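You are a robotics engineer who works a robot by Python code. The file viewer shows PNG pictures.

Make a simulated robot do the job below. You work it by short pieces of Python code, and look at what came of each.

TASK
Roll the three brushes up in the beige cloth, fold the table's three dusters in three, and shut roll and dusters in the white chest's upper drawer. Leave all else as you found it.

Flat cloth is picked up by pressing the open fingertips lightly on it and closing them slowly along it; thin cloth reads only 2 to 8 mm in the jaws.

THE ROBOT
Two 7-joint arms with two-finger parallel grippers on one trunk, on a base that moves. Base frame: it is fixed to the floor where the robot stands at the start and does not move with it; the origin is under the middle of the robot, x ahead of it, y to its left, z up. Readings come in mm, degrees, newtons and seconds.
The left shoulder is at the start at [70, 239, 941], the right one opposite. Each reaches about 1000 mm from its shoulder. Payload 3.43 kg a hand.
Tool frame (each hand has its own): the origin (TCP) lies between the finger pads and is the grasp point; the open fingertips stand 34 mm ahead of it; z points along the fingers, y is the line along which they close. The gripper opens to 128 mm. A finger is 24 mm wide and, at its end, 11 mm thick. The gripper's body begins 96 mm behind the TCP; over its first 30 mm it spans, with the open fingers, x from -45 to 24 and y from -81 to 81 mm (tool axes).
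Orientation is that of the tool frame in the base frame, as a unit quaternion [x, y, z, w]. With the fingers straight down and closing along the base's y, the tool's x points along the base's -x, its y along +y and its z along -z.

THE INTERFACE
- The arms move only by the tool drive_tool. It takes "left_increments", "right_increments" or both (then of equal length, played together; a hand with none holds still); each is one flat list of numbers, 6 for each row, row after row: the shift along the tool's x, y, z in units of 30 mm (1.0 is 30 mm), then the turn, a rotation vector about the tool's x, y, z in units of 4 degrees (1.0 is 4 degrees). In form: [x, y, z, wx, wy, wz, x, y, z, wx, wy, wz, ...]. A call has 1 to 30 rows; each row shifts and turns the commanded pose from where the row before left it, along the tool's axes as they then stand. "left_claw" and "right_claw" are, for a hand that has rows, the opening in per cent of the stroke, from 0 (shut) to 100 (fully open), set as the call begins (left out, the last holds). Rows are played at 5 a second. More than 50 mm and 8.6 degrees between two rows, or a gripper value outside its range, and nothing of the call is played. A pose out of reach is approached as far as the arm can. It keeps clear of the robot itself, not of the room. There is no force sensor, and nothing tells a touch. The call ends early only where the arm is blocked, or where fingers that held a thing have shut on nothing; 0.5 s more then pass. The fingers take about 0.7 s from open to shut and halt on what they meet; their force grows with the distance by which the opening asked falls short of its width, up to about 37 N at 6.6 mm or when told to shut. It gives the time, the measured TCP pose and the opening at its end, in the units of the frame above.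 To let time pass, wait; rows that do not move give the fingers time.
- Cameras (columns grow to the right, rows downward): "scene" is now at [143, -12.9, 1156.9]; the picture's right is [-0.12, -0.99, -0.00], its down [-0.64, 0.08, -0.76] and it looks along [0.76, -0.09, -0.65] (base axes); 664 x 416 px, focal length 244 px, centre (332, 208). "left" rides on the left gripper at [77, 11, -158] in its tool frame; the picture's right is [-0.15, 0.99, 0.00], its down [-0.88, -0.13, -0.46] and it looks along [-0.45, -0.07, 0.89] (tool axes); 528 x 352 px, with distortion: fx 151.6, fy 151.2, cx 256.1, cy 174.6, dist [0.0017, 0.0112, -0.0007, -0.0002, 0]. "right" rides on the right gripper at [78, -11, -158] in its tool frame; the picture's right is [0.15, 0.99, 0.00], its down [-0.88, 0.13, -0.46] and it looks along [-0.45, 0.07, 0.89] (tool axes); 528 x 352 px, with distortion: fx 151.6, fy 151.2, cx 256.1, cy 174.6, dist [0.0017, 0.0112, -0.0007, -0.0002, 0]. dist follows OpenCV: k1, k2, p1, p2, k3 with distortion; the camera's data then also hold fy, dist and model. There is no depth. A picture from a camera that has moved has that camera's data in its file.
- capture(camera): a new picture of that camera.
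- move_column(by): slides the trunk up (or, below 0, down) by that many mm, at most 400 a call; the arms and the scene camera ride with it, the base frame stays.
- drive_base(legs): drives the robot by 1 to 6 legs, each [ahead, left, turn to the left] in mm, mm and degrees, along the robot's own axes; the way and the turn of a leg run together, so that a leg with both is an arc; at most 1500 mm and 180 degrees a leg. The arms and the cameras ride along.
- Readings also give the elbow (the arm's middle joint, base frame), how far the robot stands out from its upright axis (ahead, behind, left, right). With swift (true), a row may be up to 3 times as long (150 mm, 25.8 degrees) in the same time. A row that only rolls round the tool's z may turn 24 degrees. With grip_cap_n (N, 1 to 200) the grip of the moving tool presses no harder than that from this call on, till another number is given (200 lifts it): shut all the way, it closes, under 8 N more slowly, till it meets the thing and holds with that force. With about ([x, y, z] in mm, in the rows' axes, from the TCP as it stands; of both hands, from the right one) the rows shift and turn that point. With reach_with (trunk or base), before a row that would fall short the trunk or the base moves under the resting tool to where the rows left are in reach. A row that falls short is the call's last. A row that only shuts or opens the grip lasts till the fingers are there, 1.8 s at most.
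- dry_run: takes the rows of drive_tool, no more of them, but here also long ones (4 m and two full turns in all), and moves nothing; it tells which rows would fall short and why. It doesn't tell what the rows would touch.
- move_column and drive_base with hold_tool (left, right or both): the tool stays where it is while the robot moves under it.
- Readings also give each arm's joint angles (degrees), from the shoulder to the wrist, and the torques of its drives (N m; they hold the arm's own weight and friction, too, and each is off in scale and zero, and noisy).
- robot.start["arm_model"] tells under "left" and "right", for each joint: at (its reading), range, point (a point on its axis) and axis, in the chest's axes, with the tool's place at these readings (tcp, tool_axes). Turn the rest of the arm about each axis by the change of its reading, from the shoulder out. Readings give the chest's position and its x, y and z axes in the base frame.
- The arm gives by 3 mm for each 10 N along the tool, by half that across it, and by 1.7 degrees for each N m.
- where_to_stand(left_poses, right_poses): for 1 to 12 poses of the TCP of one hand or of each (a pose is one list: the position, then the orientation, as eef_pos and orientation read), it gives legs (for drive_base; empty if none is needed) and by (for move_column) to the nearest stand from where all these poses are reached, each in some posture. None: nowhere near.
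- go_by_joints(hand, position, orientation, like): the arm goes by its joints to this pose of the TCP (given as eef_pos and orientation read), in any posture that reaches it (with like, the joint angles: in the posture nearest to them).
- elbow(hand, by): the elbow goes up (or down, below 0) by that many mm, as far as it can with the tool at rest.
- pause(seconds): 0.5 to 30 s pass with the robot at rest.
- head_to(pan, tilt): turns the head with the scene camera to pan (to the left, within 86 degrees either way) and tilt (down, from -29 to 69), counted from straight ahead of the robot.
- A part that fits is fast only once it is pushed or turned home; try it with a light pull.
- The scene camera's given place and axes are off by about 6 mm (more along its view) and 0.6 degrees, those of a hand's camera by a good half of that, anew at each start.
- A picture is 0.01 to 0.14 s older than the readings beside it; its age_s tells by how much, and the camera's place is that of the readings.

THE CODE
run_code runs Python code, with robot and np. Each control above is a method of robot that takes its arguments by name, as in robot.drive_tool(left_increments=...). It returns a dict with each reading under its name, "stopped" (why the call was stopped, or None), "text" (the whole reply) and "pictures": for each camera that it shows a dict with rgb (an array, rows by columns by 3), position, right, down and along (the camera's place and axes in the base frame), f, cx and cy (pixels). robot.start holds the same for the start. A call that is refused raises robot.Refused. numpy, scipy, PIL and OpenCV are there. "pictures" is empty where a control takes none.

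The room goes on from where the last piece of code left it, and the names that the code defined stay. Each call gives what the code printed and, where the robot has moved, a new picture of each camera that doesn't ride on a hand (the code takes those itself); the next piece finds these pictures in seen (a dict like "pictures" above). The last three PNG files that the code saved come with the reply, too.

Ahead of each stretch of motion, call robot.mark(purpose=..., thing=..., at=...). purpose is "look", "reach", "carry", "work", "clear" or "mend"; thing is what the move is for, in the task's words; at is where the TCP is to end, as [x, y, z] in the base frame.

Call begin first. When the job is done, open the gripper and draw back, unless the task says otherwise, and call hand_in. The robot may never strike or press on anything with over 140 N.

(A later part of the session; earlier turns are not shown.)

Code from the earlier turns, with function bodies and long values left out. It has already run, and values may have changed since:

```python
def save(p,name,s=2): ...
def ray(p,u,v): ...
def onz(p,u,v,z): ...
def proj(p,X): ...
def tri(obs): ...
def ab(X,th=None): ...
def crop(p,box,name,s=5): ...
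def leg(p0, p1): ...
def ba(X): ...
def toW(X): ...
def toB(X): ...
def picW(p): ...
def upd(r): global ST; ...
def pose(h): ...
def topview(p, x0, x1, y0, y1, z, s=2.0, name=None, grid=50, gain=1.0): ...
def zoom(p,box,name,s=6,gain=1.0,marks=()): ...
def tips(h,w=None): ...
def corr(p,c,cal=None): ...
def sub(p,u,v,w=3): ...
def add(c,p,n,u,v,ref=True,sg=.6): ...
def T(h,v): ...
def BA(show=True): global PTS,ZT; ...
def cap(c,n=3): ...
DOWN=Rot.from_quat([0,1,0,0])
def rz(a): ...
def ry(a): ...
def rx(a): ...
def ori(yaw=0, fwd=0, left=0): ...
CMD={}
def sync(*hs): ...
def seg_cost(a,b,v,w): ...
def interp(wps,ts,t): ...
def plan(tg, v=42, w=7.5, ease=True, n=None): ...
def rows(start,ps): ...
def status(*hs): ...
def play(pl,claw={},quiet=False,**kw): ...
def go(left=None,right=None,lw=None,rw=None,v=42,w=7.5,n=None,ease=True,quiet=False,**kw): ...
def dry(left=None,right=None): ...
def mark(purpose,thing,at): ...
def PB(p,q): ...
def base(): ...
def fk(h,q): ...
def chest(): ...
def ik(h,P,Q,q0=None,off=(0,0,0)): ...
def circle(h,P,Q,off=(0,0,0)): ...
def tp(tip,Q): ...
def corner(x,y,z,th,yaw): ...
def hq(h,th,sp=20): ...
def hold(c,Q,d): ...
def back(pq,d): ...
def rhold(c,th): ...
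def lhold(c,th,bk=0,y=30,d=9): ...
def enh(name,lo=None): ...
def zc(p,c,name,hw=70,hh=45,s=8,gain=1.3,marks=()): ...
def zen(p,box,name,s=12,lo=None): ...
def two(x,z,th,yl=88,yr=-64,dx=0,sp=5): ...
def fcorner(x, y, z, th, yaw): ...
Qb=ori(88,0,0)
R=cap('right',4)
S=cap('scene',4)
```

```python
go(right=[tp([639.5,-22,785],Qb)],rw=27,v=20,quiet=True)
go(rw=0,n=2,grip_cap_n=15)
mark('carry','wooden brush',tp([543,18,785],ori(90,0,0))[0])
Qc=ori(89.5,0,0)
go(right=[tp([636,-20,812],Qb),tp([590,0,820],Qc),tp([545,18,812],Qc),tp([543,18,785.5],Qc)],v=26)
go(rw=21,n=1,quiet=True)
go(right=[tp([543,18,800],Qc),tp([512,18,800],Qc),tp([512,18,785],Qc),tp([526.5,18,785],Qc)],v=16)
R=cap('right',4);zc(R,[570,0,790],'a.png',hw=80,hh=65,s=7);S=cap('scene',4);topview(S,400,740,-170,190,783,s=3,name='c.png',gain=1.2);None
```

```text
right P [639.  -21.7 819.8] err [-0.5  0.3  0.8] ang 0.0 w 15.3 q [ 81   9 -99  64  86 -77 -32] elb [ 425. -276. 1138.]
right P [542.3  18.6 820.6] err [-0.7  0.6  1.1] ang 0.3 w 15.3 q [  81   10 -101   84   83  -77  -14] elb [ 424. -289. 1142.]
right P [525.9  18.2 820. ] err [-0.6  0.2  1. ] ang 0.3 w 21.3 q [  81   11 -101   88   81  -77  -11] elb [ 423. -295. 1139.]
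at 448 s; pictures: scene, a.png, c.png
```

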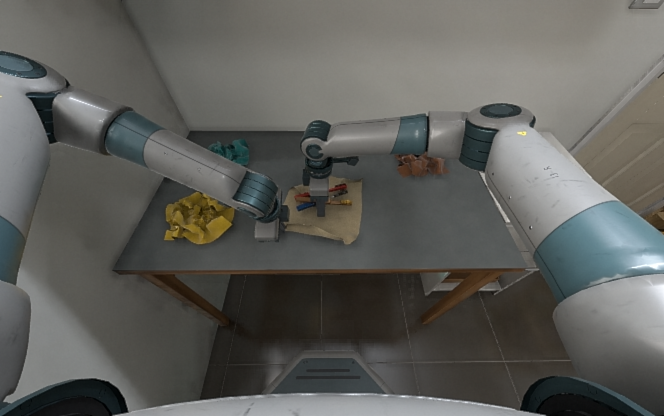

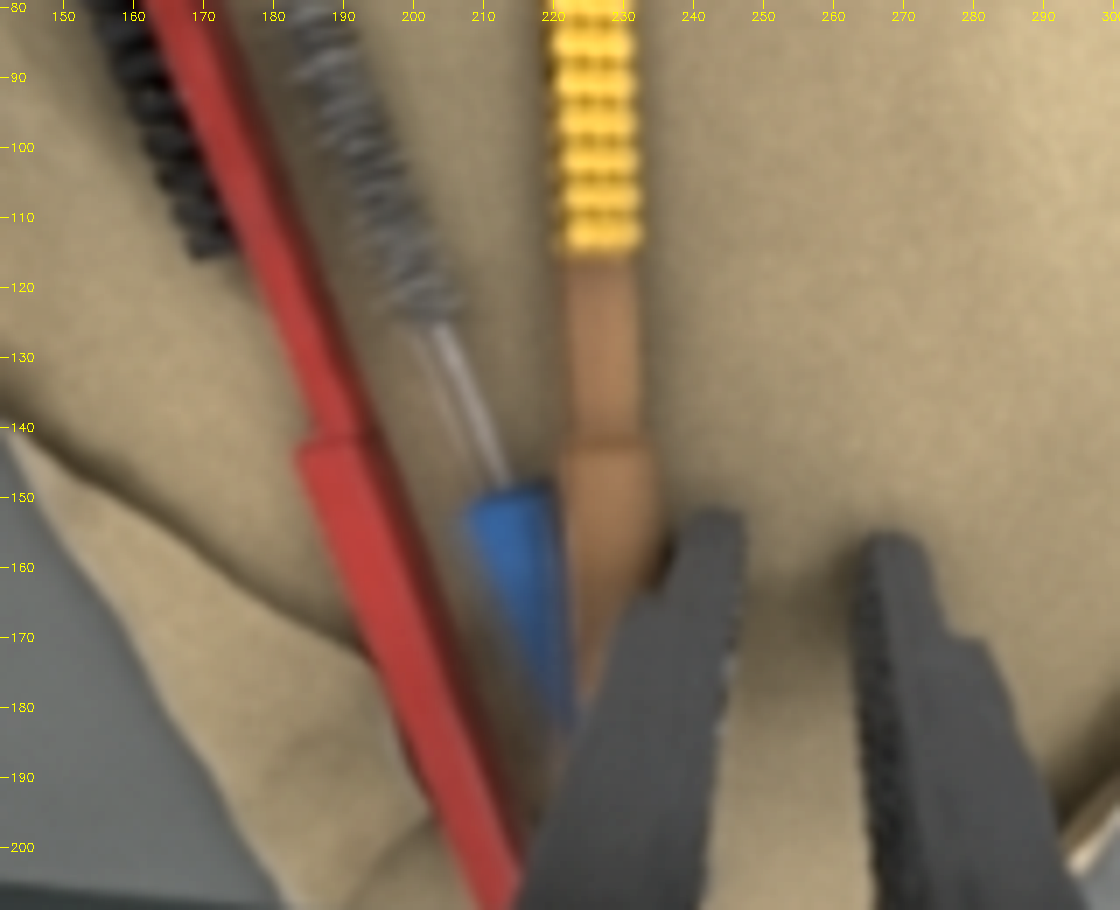

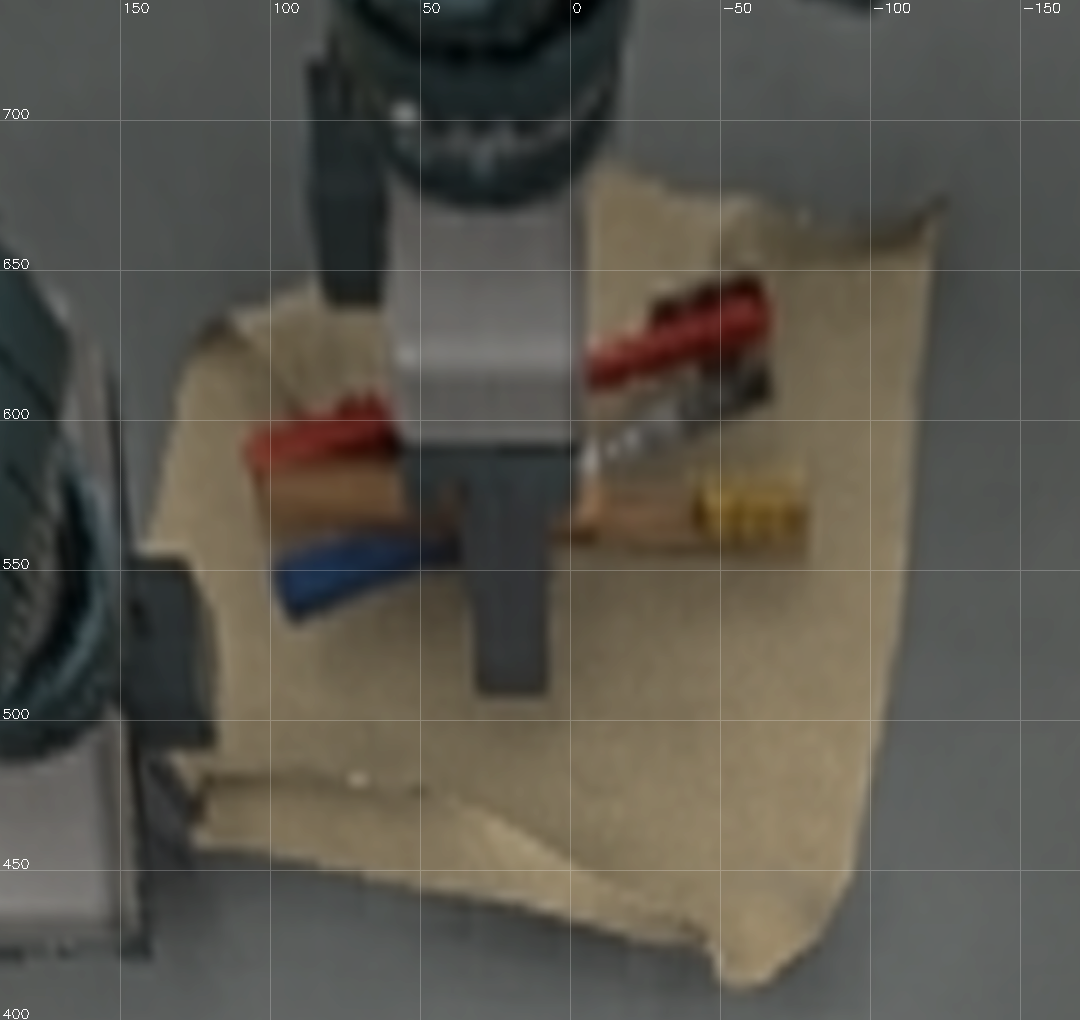

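```python
status()
ps=cap('scene',2); pl=cap('left',2); pr=cap('right',2)
topview(ps,380,760,-200,220,782,s=2.5,name='a.png')
save(pl,'b.png'); save(pr,'c.png')
```

```text
left P [447.4 135.5 823.9] err [-0.1 -0.5  0.6] ang 0.2 w 1.8 q [  95   30 -126  127   52  -65   20] elb [ 393.  424. 1225.]
right P [525.9  18.2 820. ] err [-0.6  0.2  1. ] ang 0.3 w 21.3 q [  81   11 -101   88   81  -77  -11] elb [ 423. -295. 1139.]
at 450 s; pictures: a.png, b.png, c.png
```

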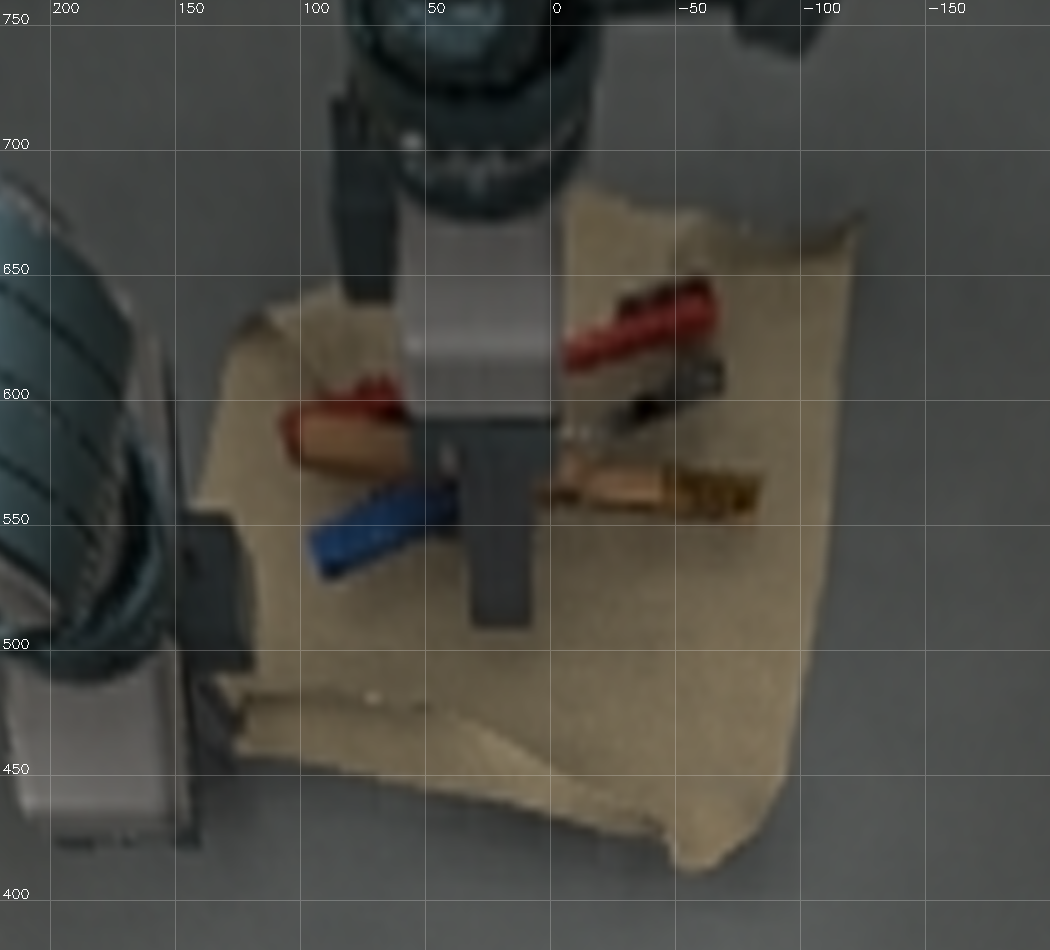

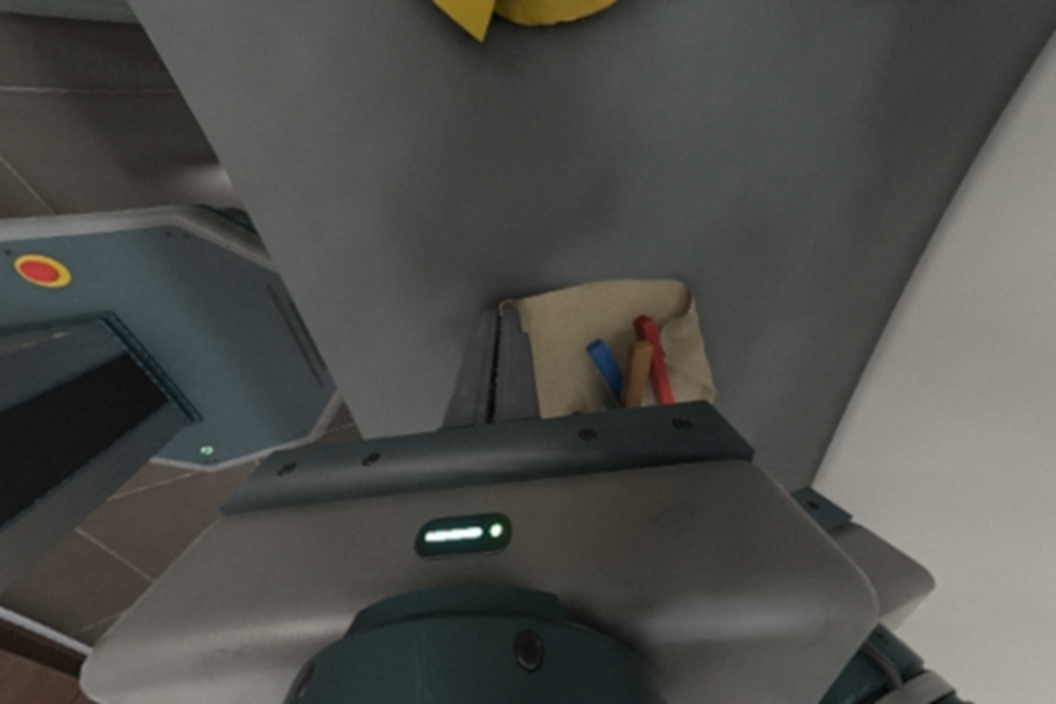

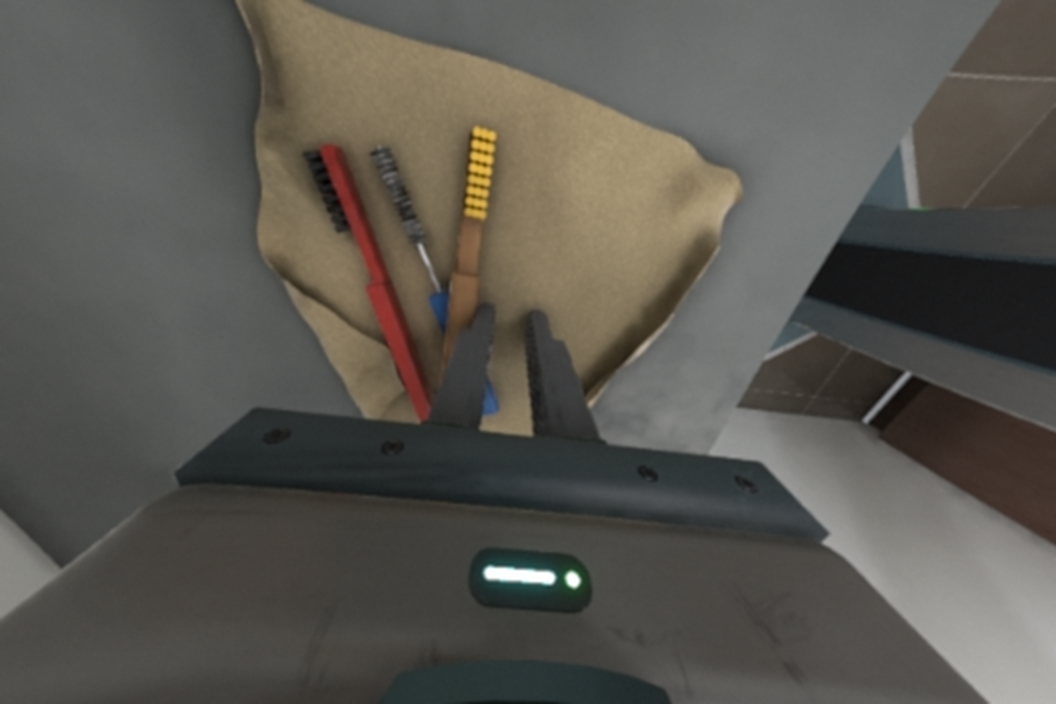

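```python
zoom(pr,(130,40,300,220),'a.png',6,1.3)
zoom(pl,(240,130,370,220),'b.png',8,1.3)
topview(pr,480,700,-140,140,786,s=3.5,name='c.png',gain=1.3)
```

```text
at 450 s; pictures: a.png, b.png, c.png
```

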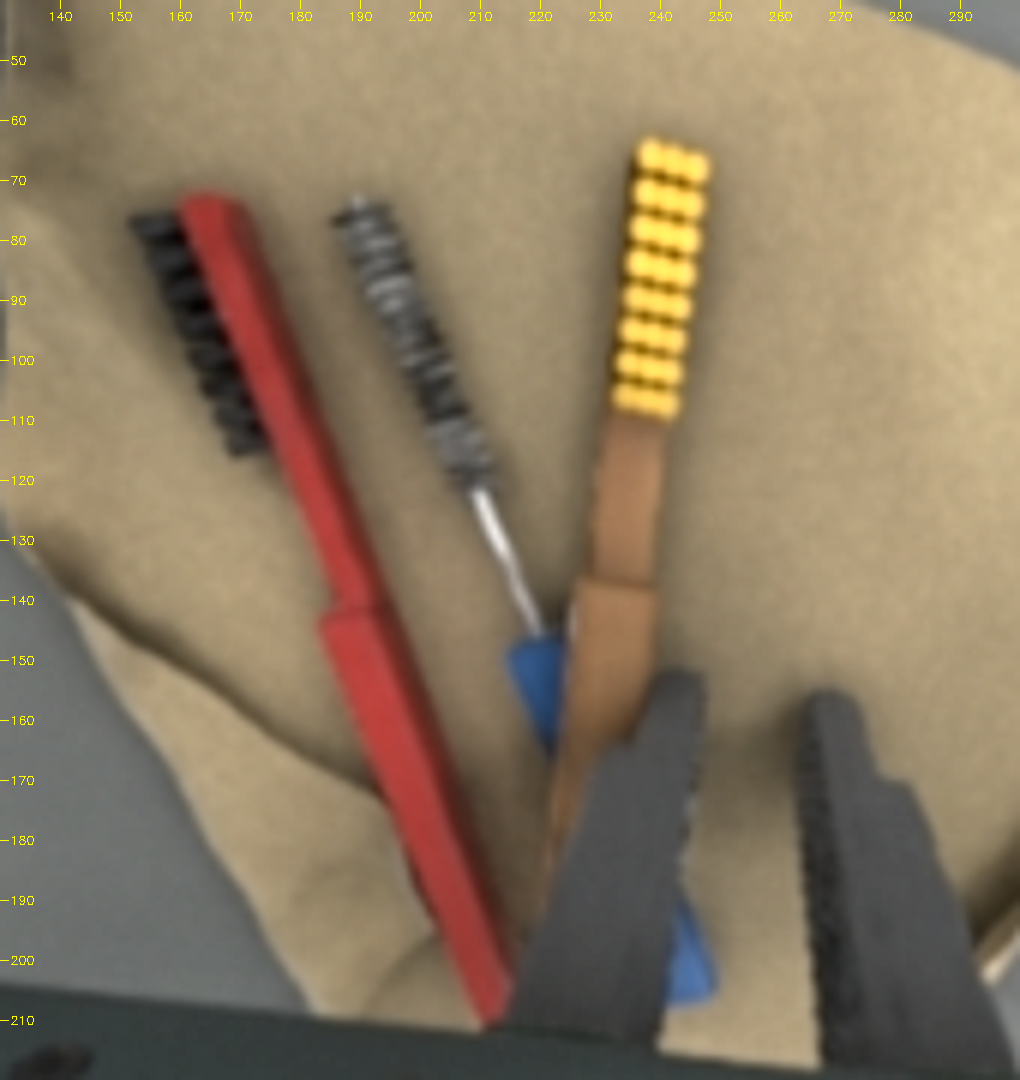

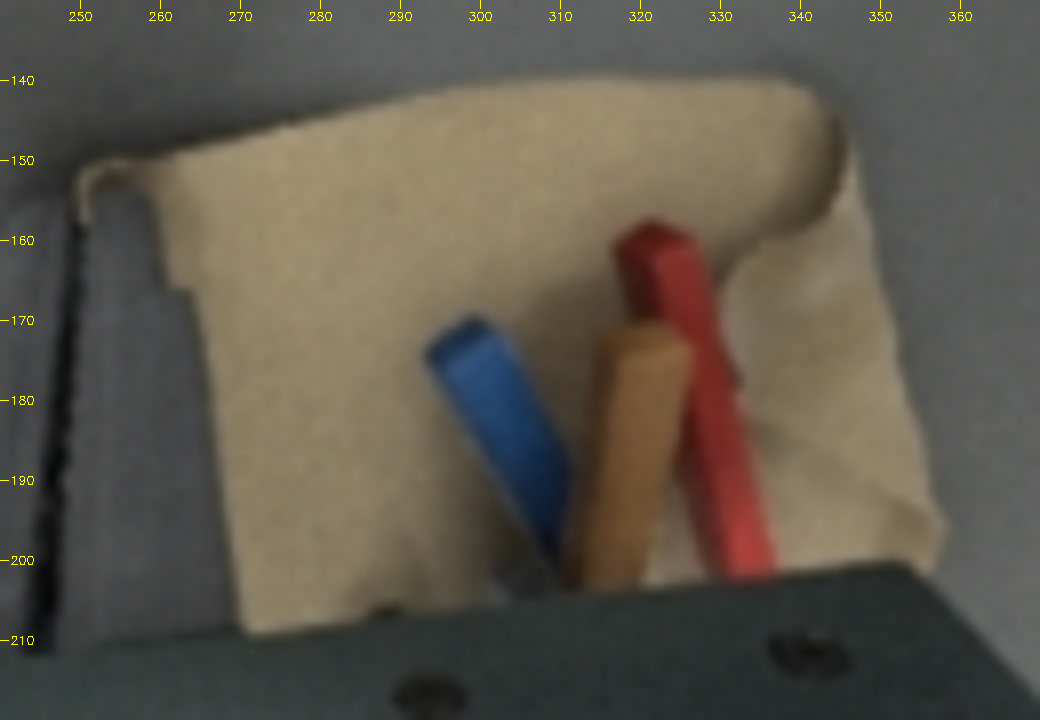

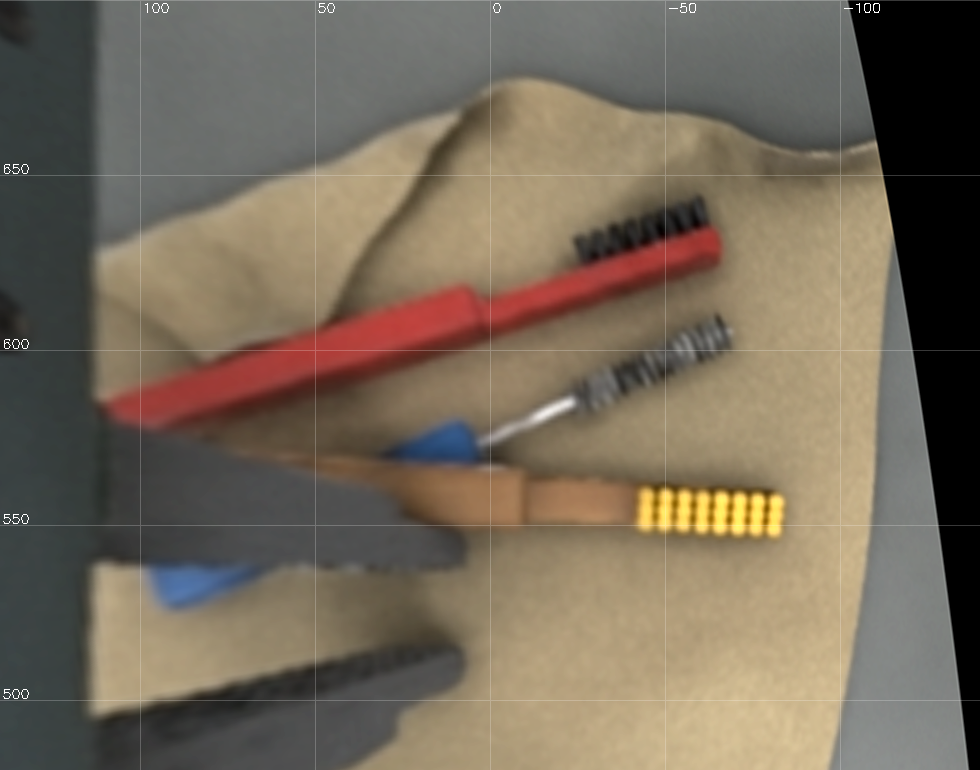

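```python
zc(ps,[570,20,790],'a.png',hw=55,hh=35,s=10,gain=1.6)
for z in (790,795,800,805,810):
    print(z,'wood end L',onz(pl,320.5,173,z).round(1),'wood shoulder R',onz(pr,232.5,138,z).round(1),'head R',onz(pr,242,65,z).round(1),'blue L',onz(pl,298.5,173,z).round(1),'blue R',onz(pr,245,206,z).round(1),'red L',onz(pl,323,161,z).round(1))
print(tri([(pl,298.5,173),(pr,245,206)]))
```

```text
790 wood end L [574.5  84.3 790. ] wood shoulder R [557.6  -9.8 790. ] head R [552.7 -82.5 790. ] blue L [531.8  97.1 790. ] blue R [532.5  90.3 790. ] red L [578.2 105.8 790. ]
795 wood end L [570.4  87.7 795. ] wood shoulder R [557.  -11.1 795. ] head R [552.3 -81.8 795. ] blue L [528.8 100.2 795. ] blue R [532.5  86.3 795. ] red L [574.  108.7 795. ]
800 wood end L [566.2  91.1 800. ] wood shoulder R [556.4 -12.4 800. ] head R [551.8 -81.1 800. ] blue L [525.7 103.3 800. ] blue R [532.6  82.2 800. ] red L [569.7 111.5 800. ]
805 wood end L [562.   94.6 805. ] wood shoulder R [555.8 -13.7 805. ] head R [551.3 -80.4 805. ] blue L [522.7 106.4 805. ] blue R [532.7  78.2 805. ] red L [565.5 114.4 805. ]
810 wood end L [557.9  98.  810. ] wood shoulder R [555.2 -15.  810. ] head R [550.9 -79.7 810. ] blue L [519.6 109.4 810. ] blue R [532.8  74.1 810. ] red L [561.2 117.3 810. ]
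(array([533.3,  94.3, 785.9]), [array([-0.6,  0.3]), array([-0.6,  0.3])])
at 450 s; pictures: a.png
```

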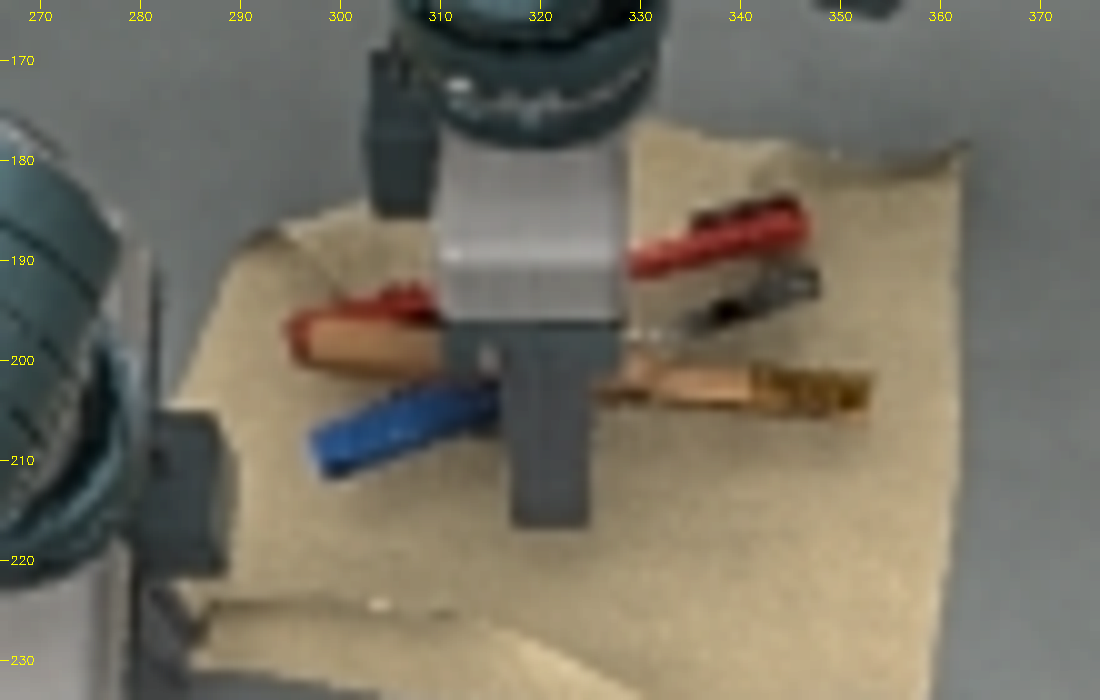

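```python
mark('mend','wooden brush',[559,24,829])
Qw=ori(86.5,0,4)
go(right=[tp([524,19,812],ori(89,0,1)),tp([545,22,818],Qw),tp([558,24,811],Qw),tp([558.5,24,795.5],Qw)],rw=34,v=25,quiet=True)
pr=cap('right',2); zoom(pr,(170,90,330,220),'a.png',6,1.3)
status('right')
```

```text
right P [558.4  23.  835.6] err [-0.1  1.4  6.2] ang 0.6 w 34.0 q [ 81  12 -98  83  83 -75 -14] elb [ 423. -299. 1142.]
at 452 s; pictures: scene, a.png
```

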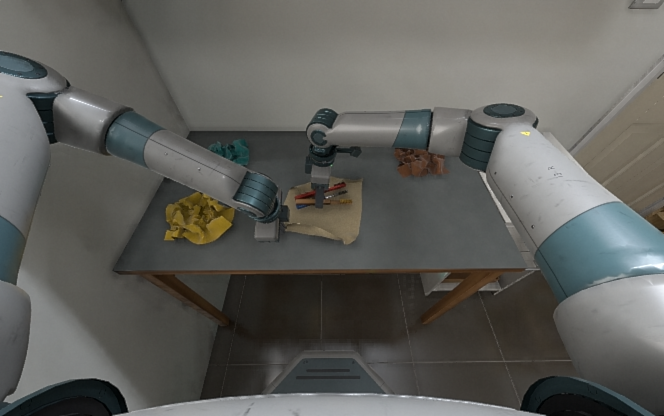

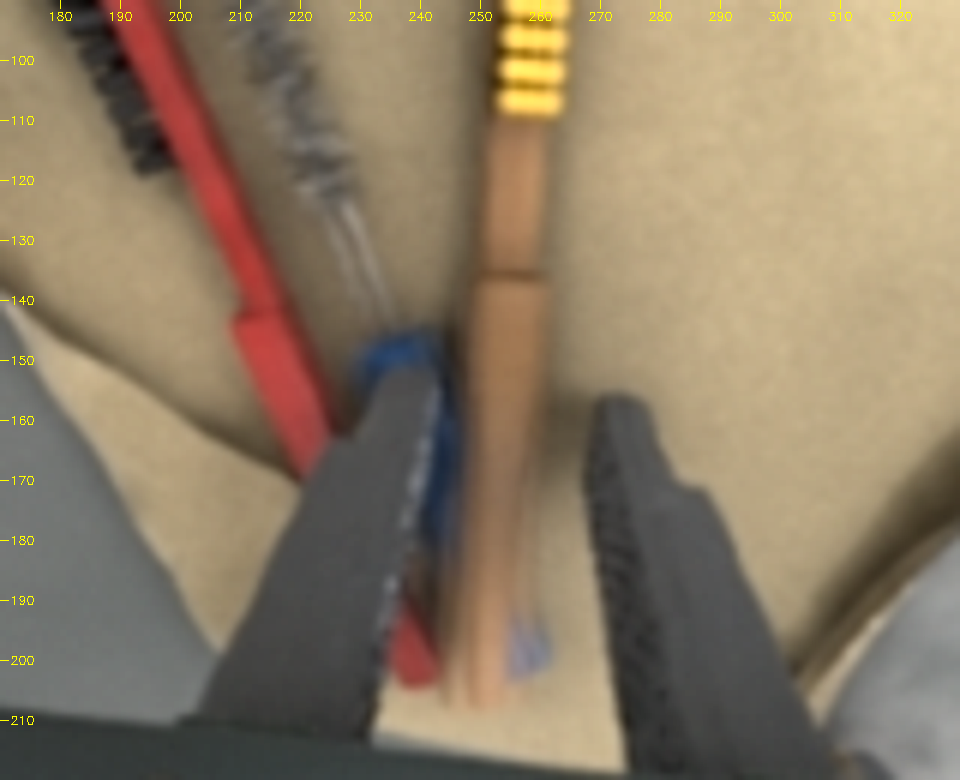

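```python
pr=cap('right',1); zoom(pr,(150,40,330,220),'a.png',5,1.3)
pl=cap('left',2); zoom(pl,(240,130,370,220),'b.png',8,1.3)
status('right')
```

```text
right P [558.4  23.  835.6] err [-0.1  1.4  6.2] ang 0.6 w 34.0 q [ 81  12 -98  83  83 -75 -14] elb [ 423. -299. 1142.]
at 457 s; pictures: a.png, b.png
```

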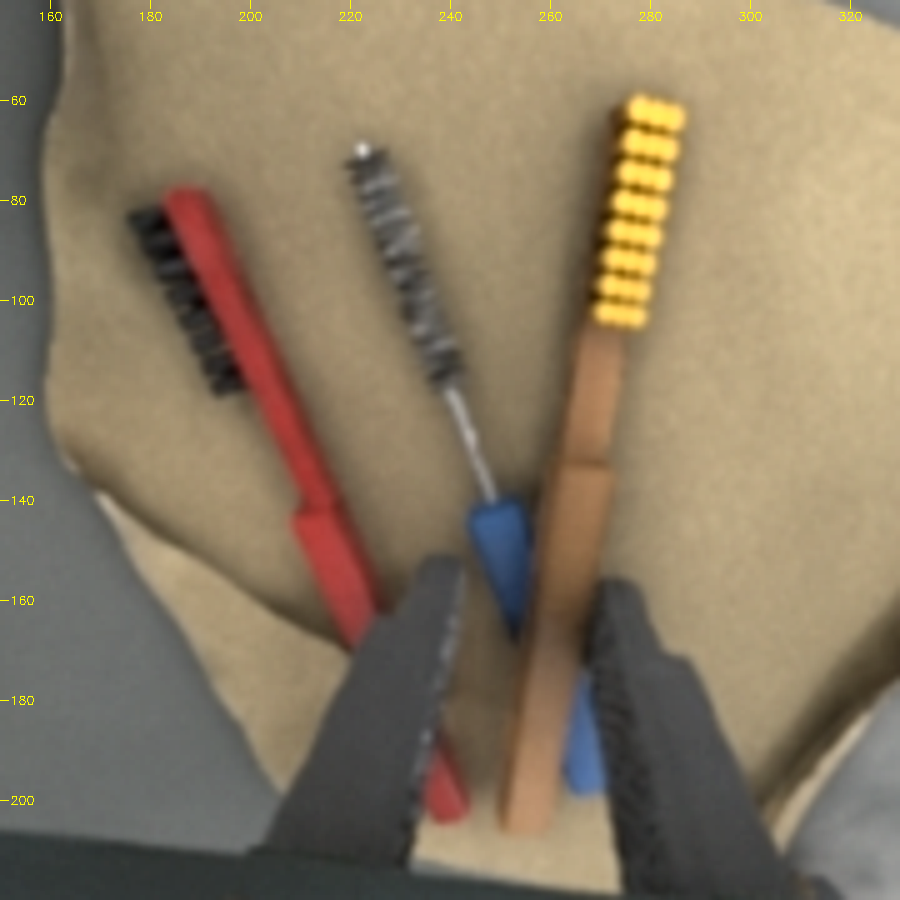

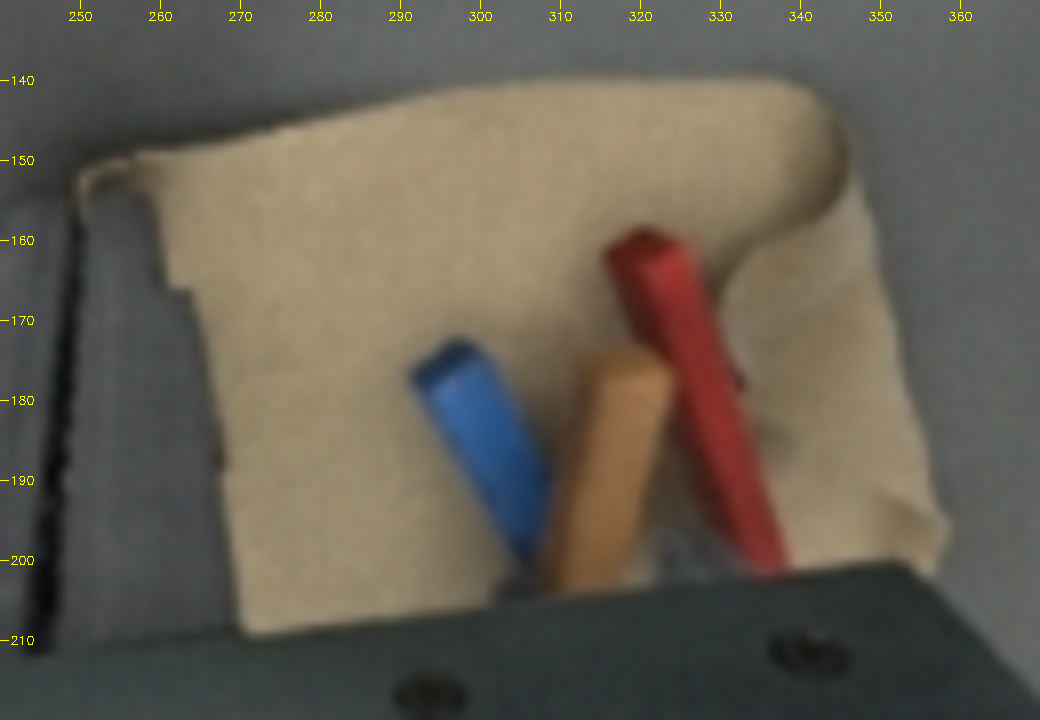

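```python
go(right=[tp([554,24,799.5],Qw)],n=2,quiet=True)
go(right=[CMD['right']],rw=0,n=4,grip_cap_n=10)
pr=cap('right',1); zoom(pr,(150,40,330,220),'a.png',5,1.3)
```

```text
right P [553.   22.1 834. ] err [-1.   0.4  0.6] ang 0.3 w 15.4 q [ 81  12 -98  84  83 -75 -14] elb [ 423. -300. 1142.]
at 464 s; pictures: scene, a.png
```

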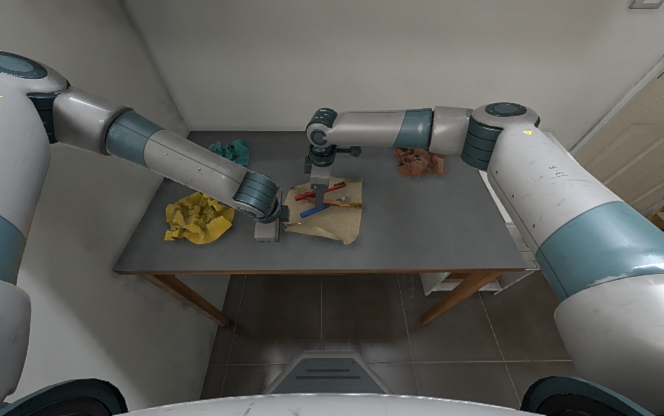

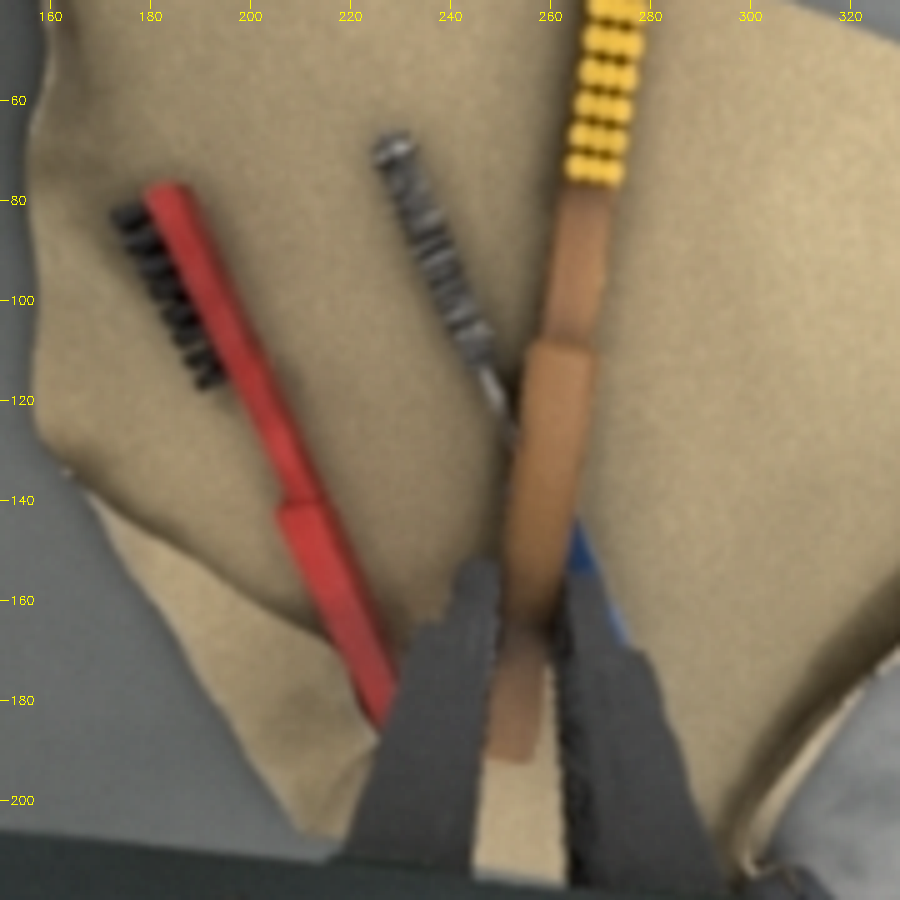

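```python
ps=cap('scene',2);pl=cap('left',1);pr=cap('right',1)
topview(ps,440,720,-150,170,790,s=3,name='a.png',gain=1.5)
zoom(pl,(240,130,370,220),'b.png',8,1.3)
topview(pr,480,700,-140,140,790,s=3.5,name='c.png',gain=1.3)
```

```text
at 464 s; pictures: a.png, b.png, c.png
```

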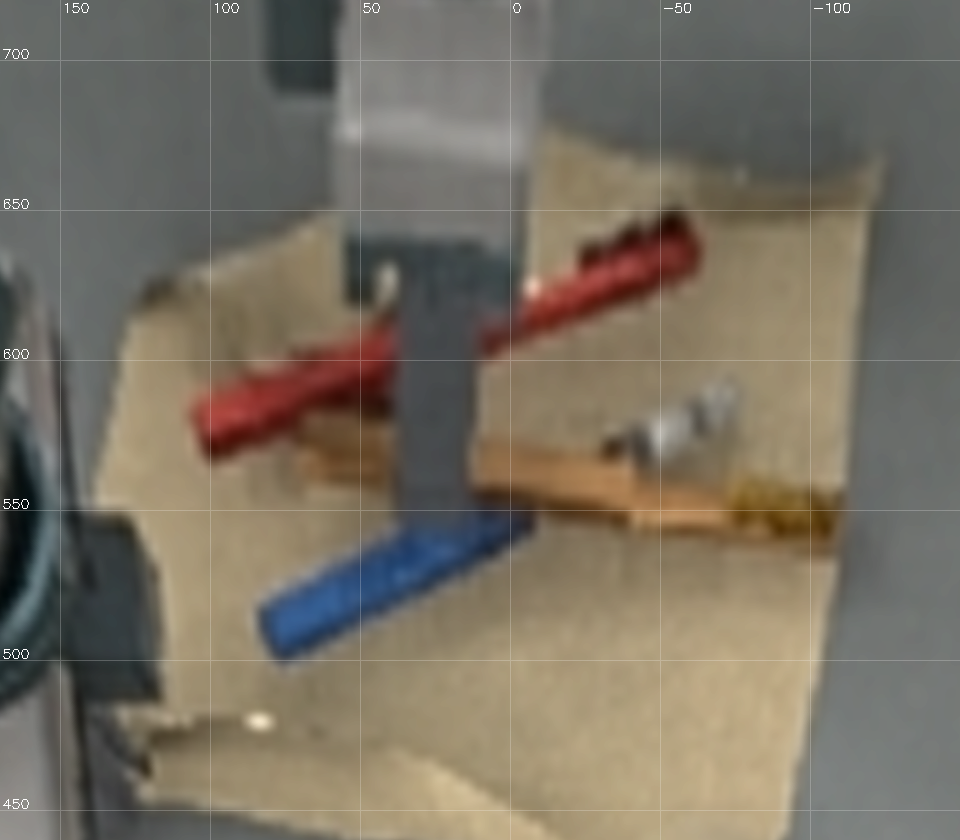

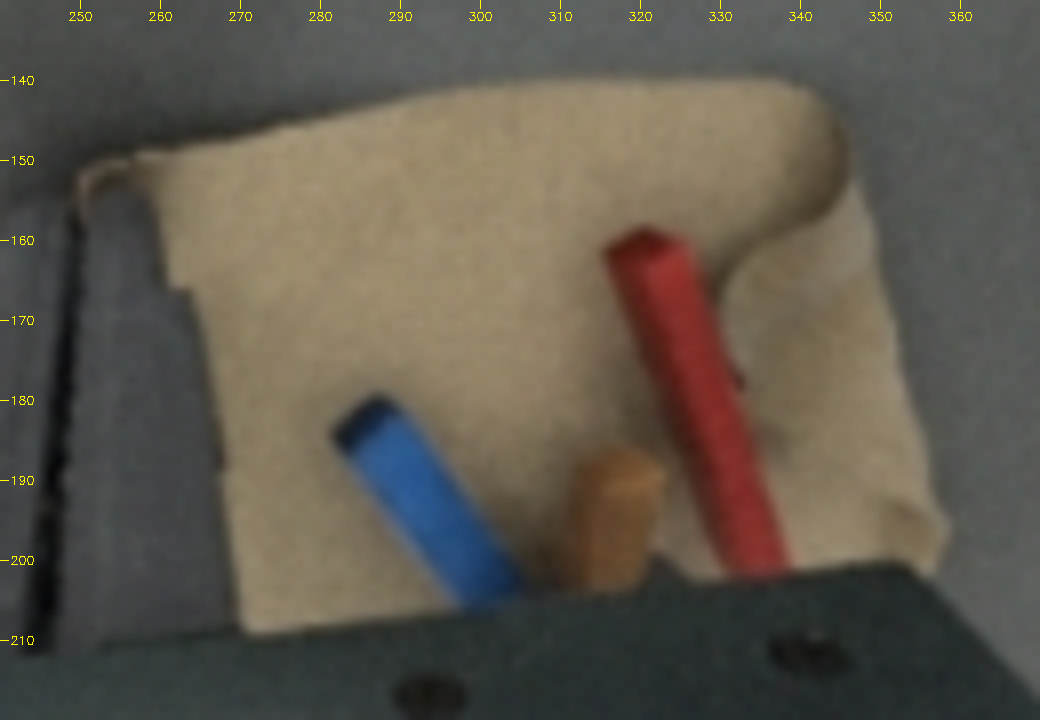

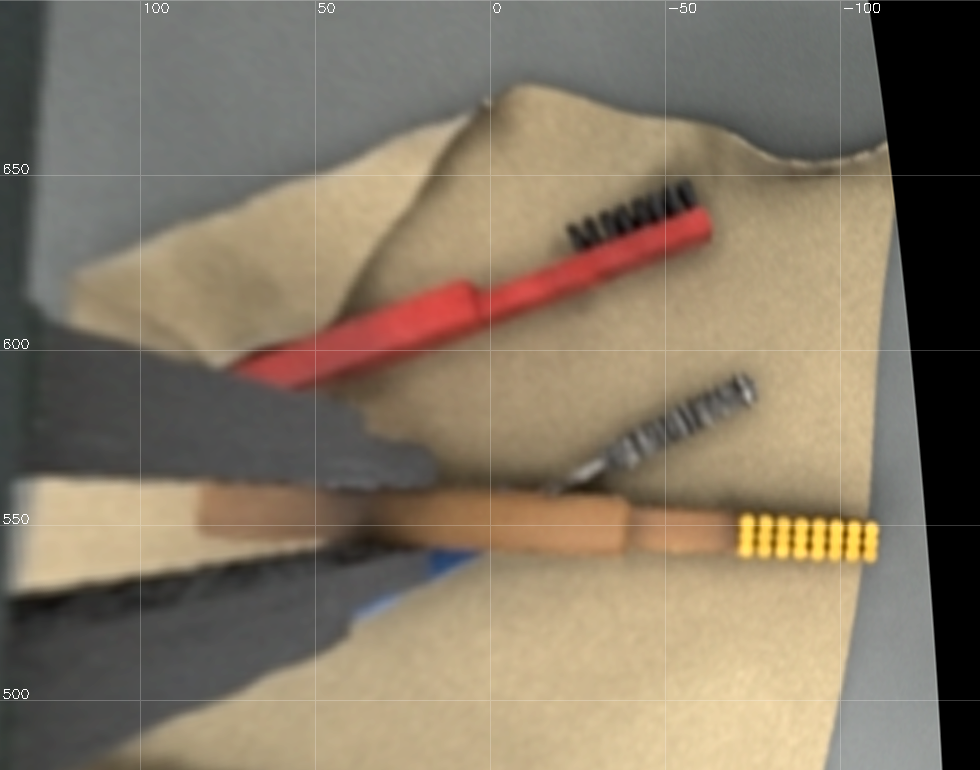

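```python
print(tri([(pl,317,190),(pr,252,192)]))
zoom(pr,(220,0,320,110),'a.png',8,1.3)
zc(ps,[560,-20,790],'b.png',hw=45,hh=28,s=12,gain=1.6)
print(pr['position'],ps['position'])
```

```text
(array([554. ,  67.6, 808.8]), [array([ 0.3, -0.1]), array([ 0.3, -0.2])])
[560.4 -63.9 980.1] [  73.3   -2.9 1403.9]
at 464 s; pictures: a.png, b.png
```

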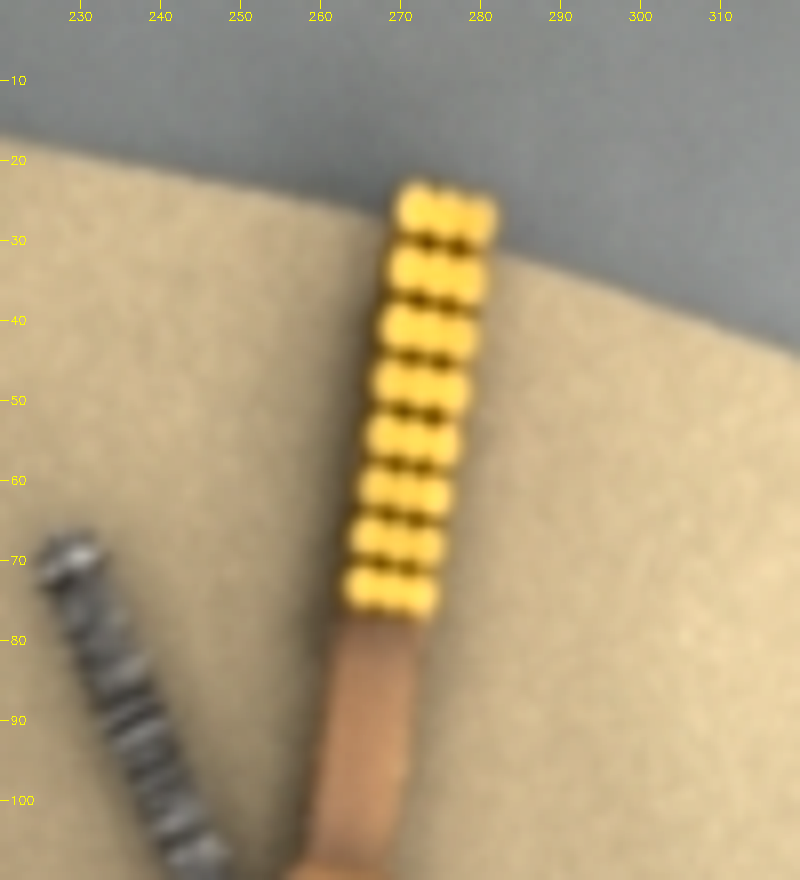

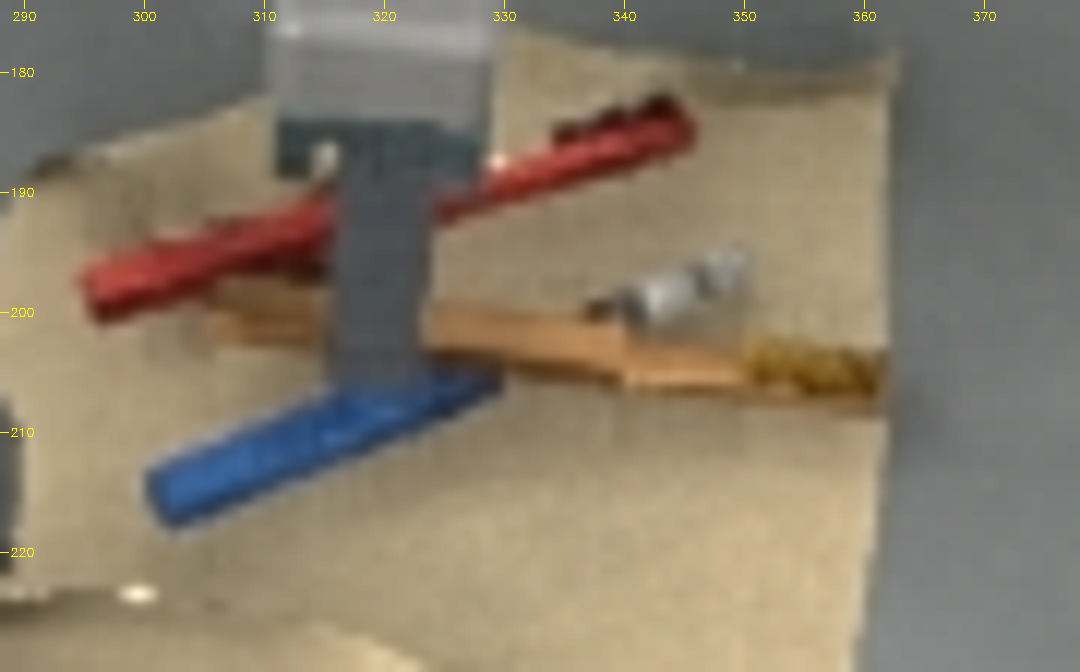

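```python
mark('mend','wooden brush',[555.5,58,820])
Q2=rz(23)*rx(-2)*rz(90)*DOWN
Q1=rz(8)*rx(-2)*rz(90)*DOWN
tl=CMD['left'][0]+CMD['left'][1].apply([0,0,34]);print(tl)
La=tp(tl+[0,0,1],ori(-90,18,-6));Lb=tp(tl+[0,0,2],ori(-90,18,-12))
go(left=[La,Lb,Lb,Lb],right=[tp([554,26,812],rz(-2)*rx(-2)*rz(90)*DOWN),tp([555,45,815],Q1),tp([555.5,58,808],Q2),tp([555.5,58,800],Q2)],v=25,w=6)
pr=cap('right',1);ps=cap('scene',1)
topview(pr,480,700,-140,140,792,s=3.5,name='c.png',gain=1.3)
topview(ps,440,720,-150,170,790,s=3,name='a.png',gain=1.5)
```

```text
[458. 136. 791.]
left P [447.3 143.3 824.7] err [-0.5  0.2  0.1] ang 0.2 w 1.8 q [  93   39 -126  128   46  -53   14] elb [ 357.  486. 1213.]
right P [553.9  60.1 834.9] err [-1.1  1.   0.9] ang 0.2 w 15.4 q [  83    4 -101   78   84  -79  -38] elb [ 428. -240. 1152.]
at 466 s; pictures: scene, c.png, a.png
```

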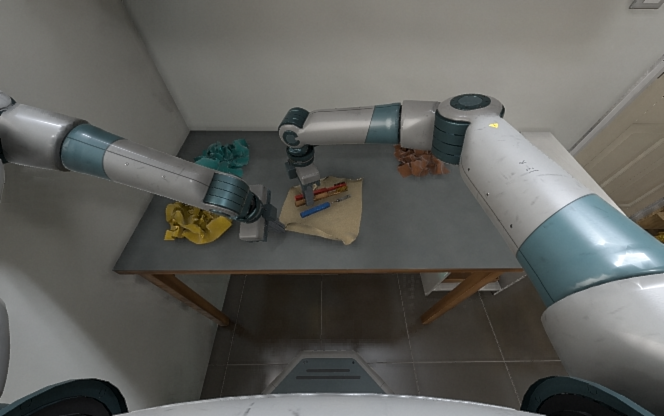

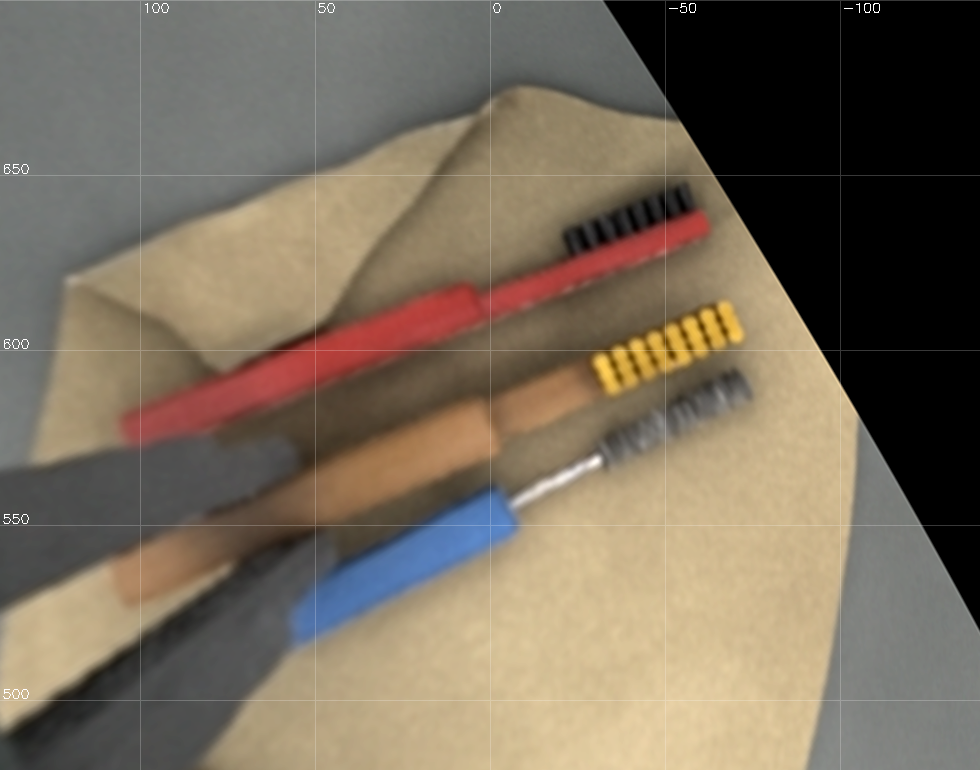

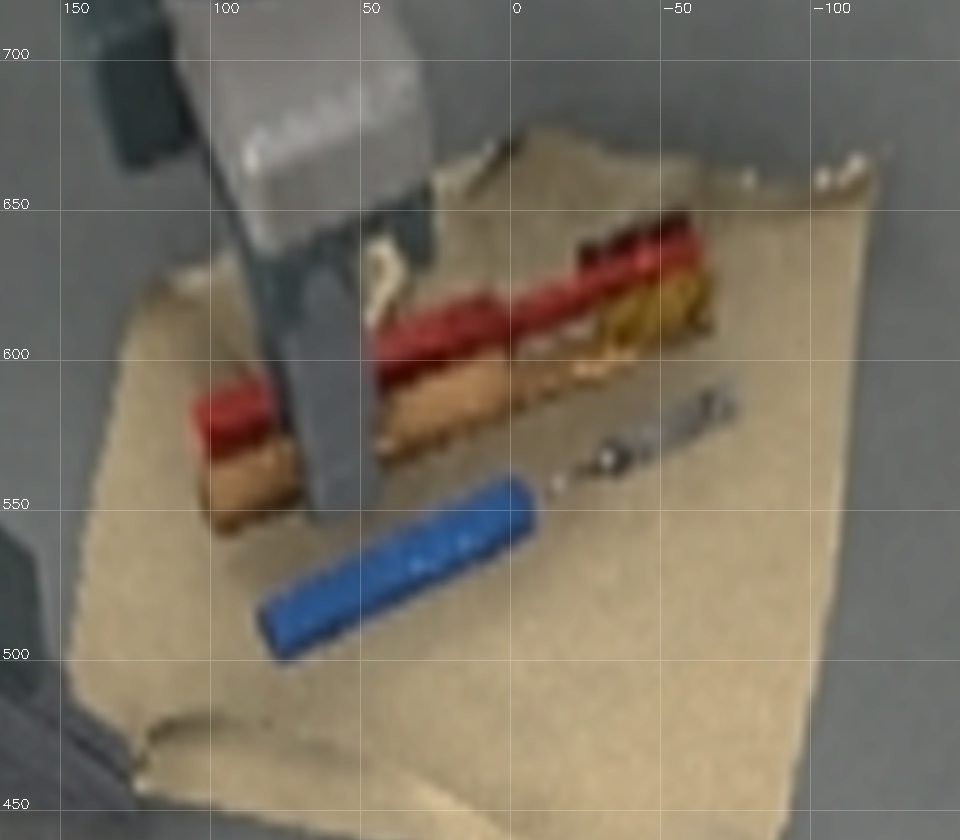

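```python
go(right=[tp([556.5,57,787],Q2)],n=4)
go(right=[CMD['right']],rw=22,n=2,quiet=True)
Q3=rz(23)*rz(90)*DOWN
go(right=[tp([556.5,57,814],Q2)],n=3,quiet=True)
mark('mend','three brushes',[573,14,821])
go(right=[tp([566,33,818],Q3),tp([573,14,808],Q3)],rw=96,n=5)
pr=cap('right',1)
topview(pr,480,700,-140,140,794,s=3.5,name='c.png',gain=1.3)
```

```text
right P [554.9  59.4 821.9] err [-1.1  1.3  0.9] ang 0.2 w 15.4 q [  82    4 -102   77   83  -78  -38] elb [ 428. -240. 1144.]
right P [571.8  15.  842.9] err [-1.2  1.   0.9] ang 0.3 w 95.5 q [  83   10 -100   79   85  -78  -43] elb [ 427. -284. 1157.]
at 471 s; pictures: scene, c.png
```

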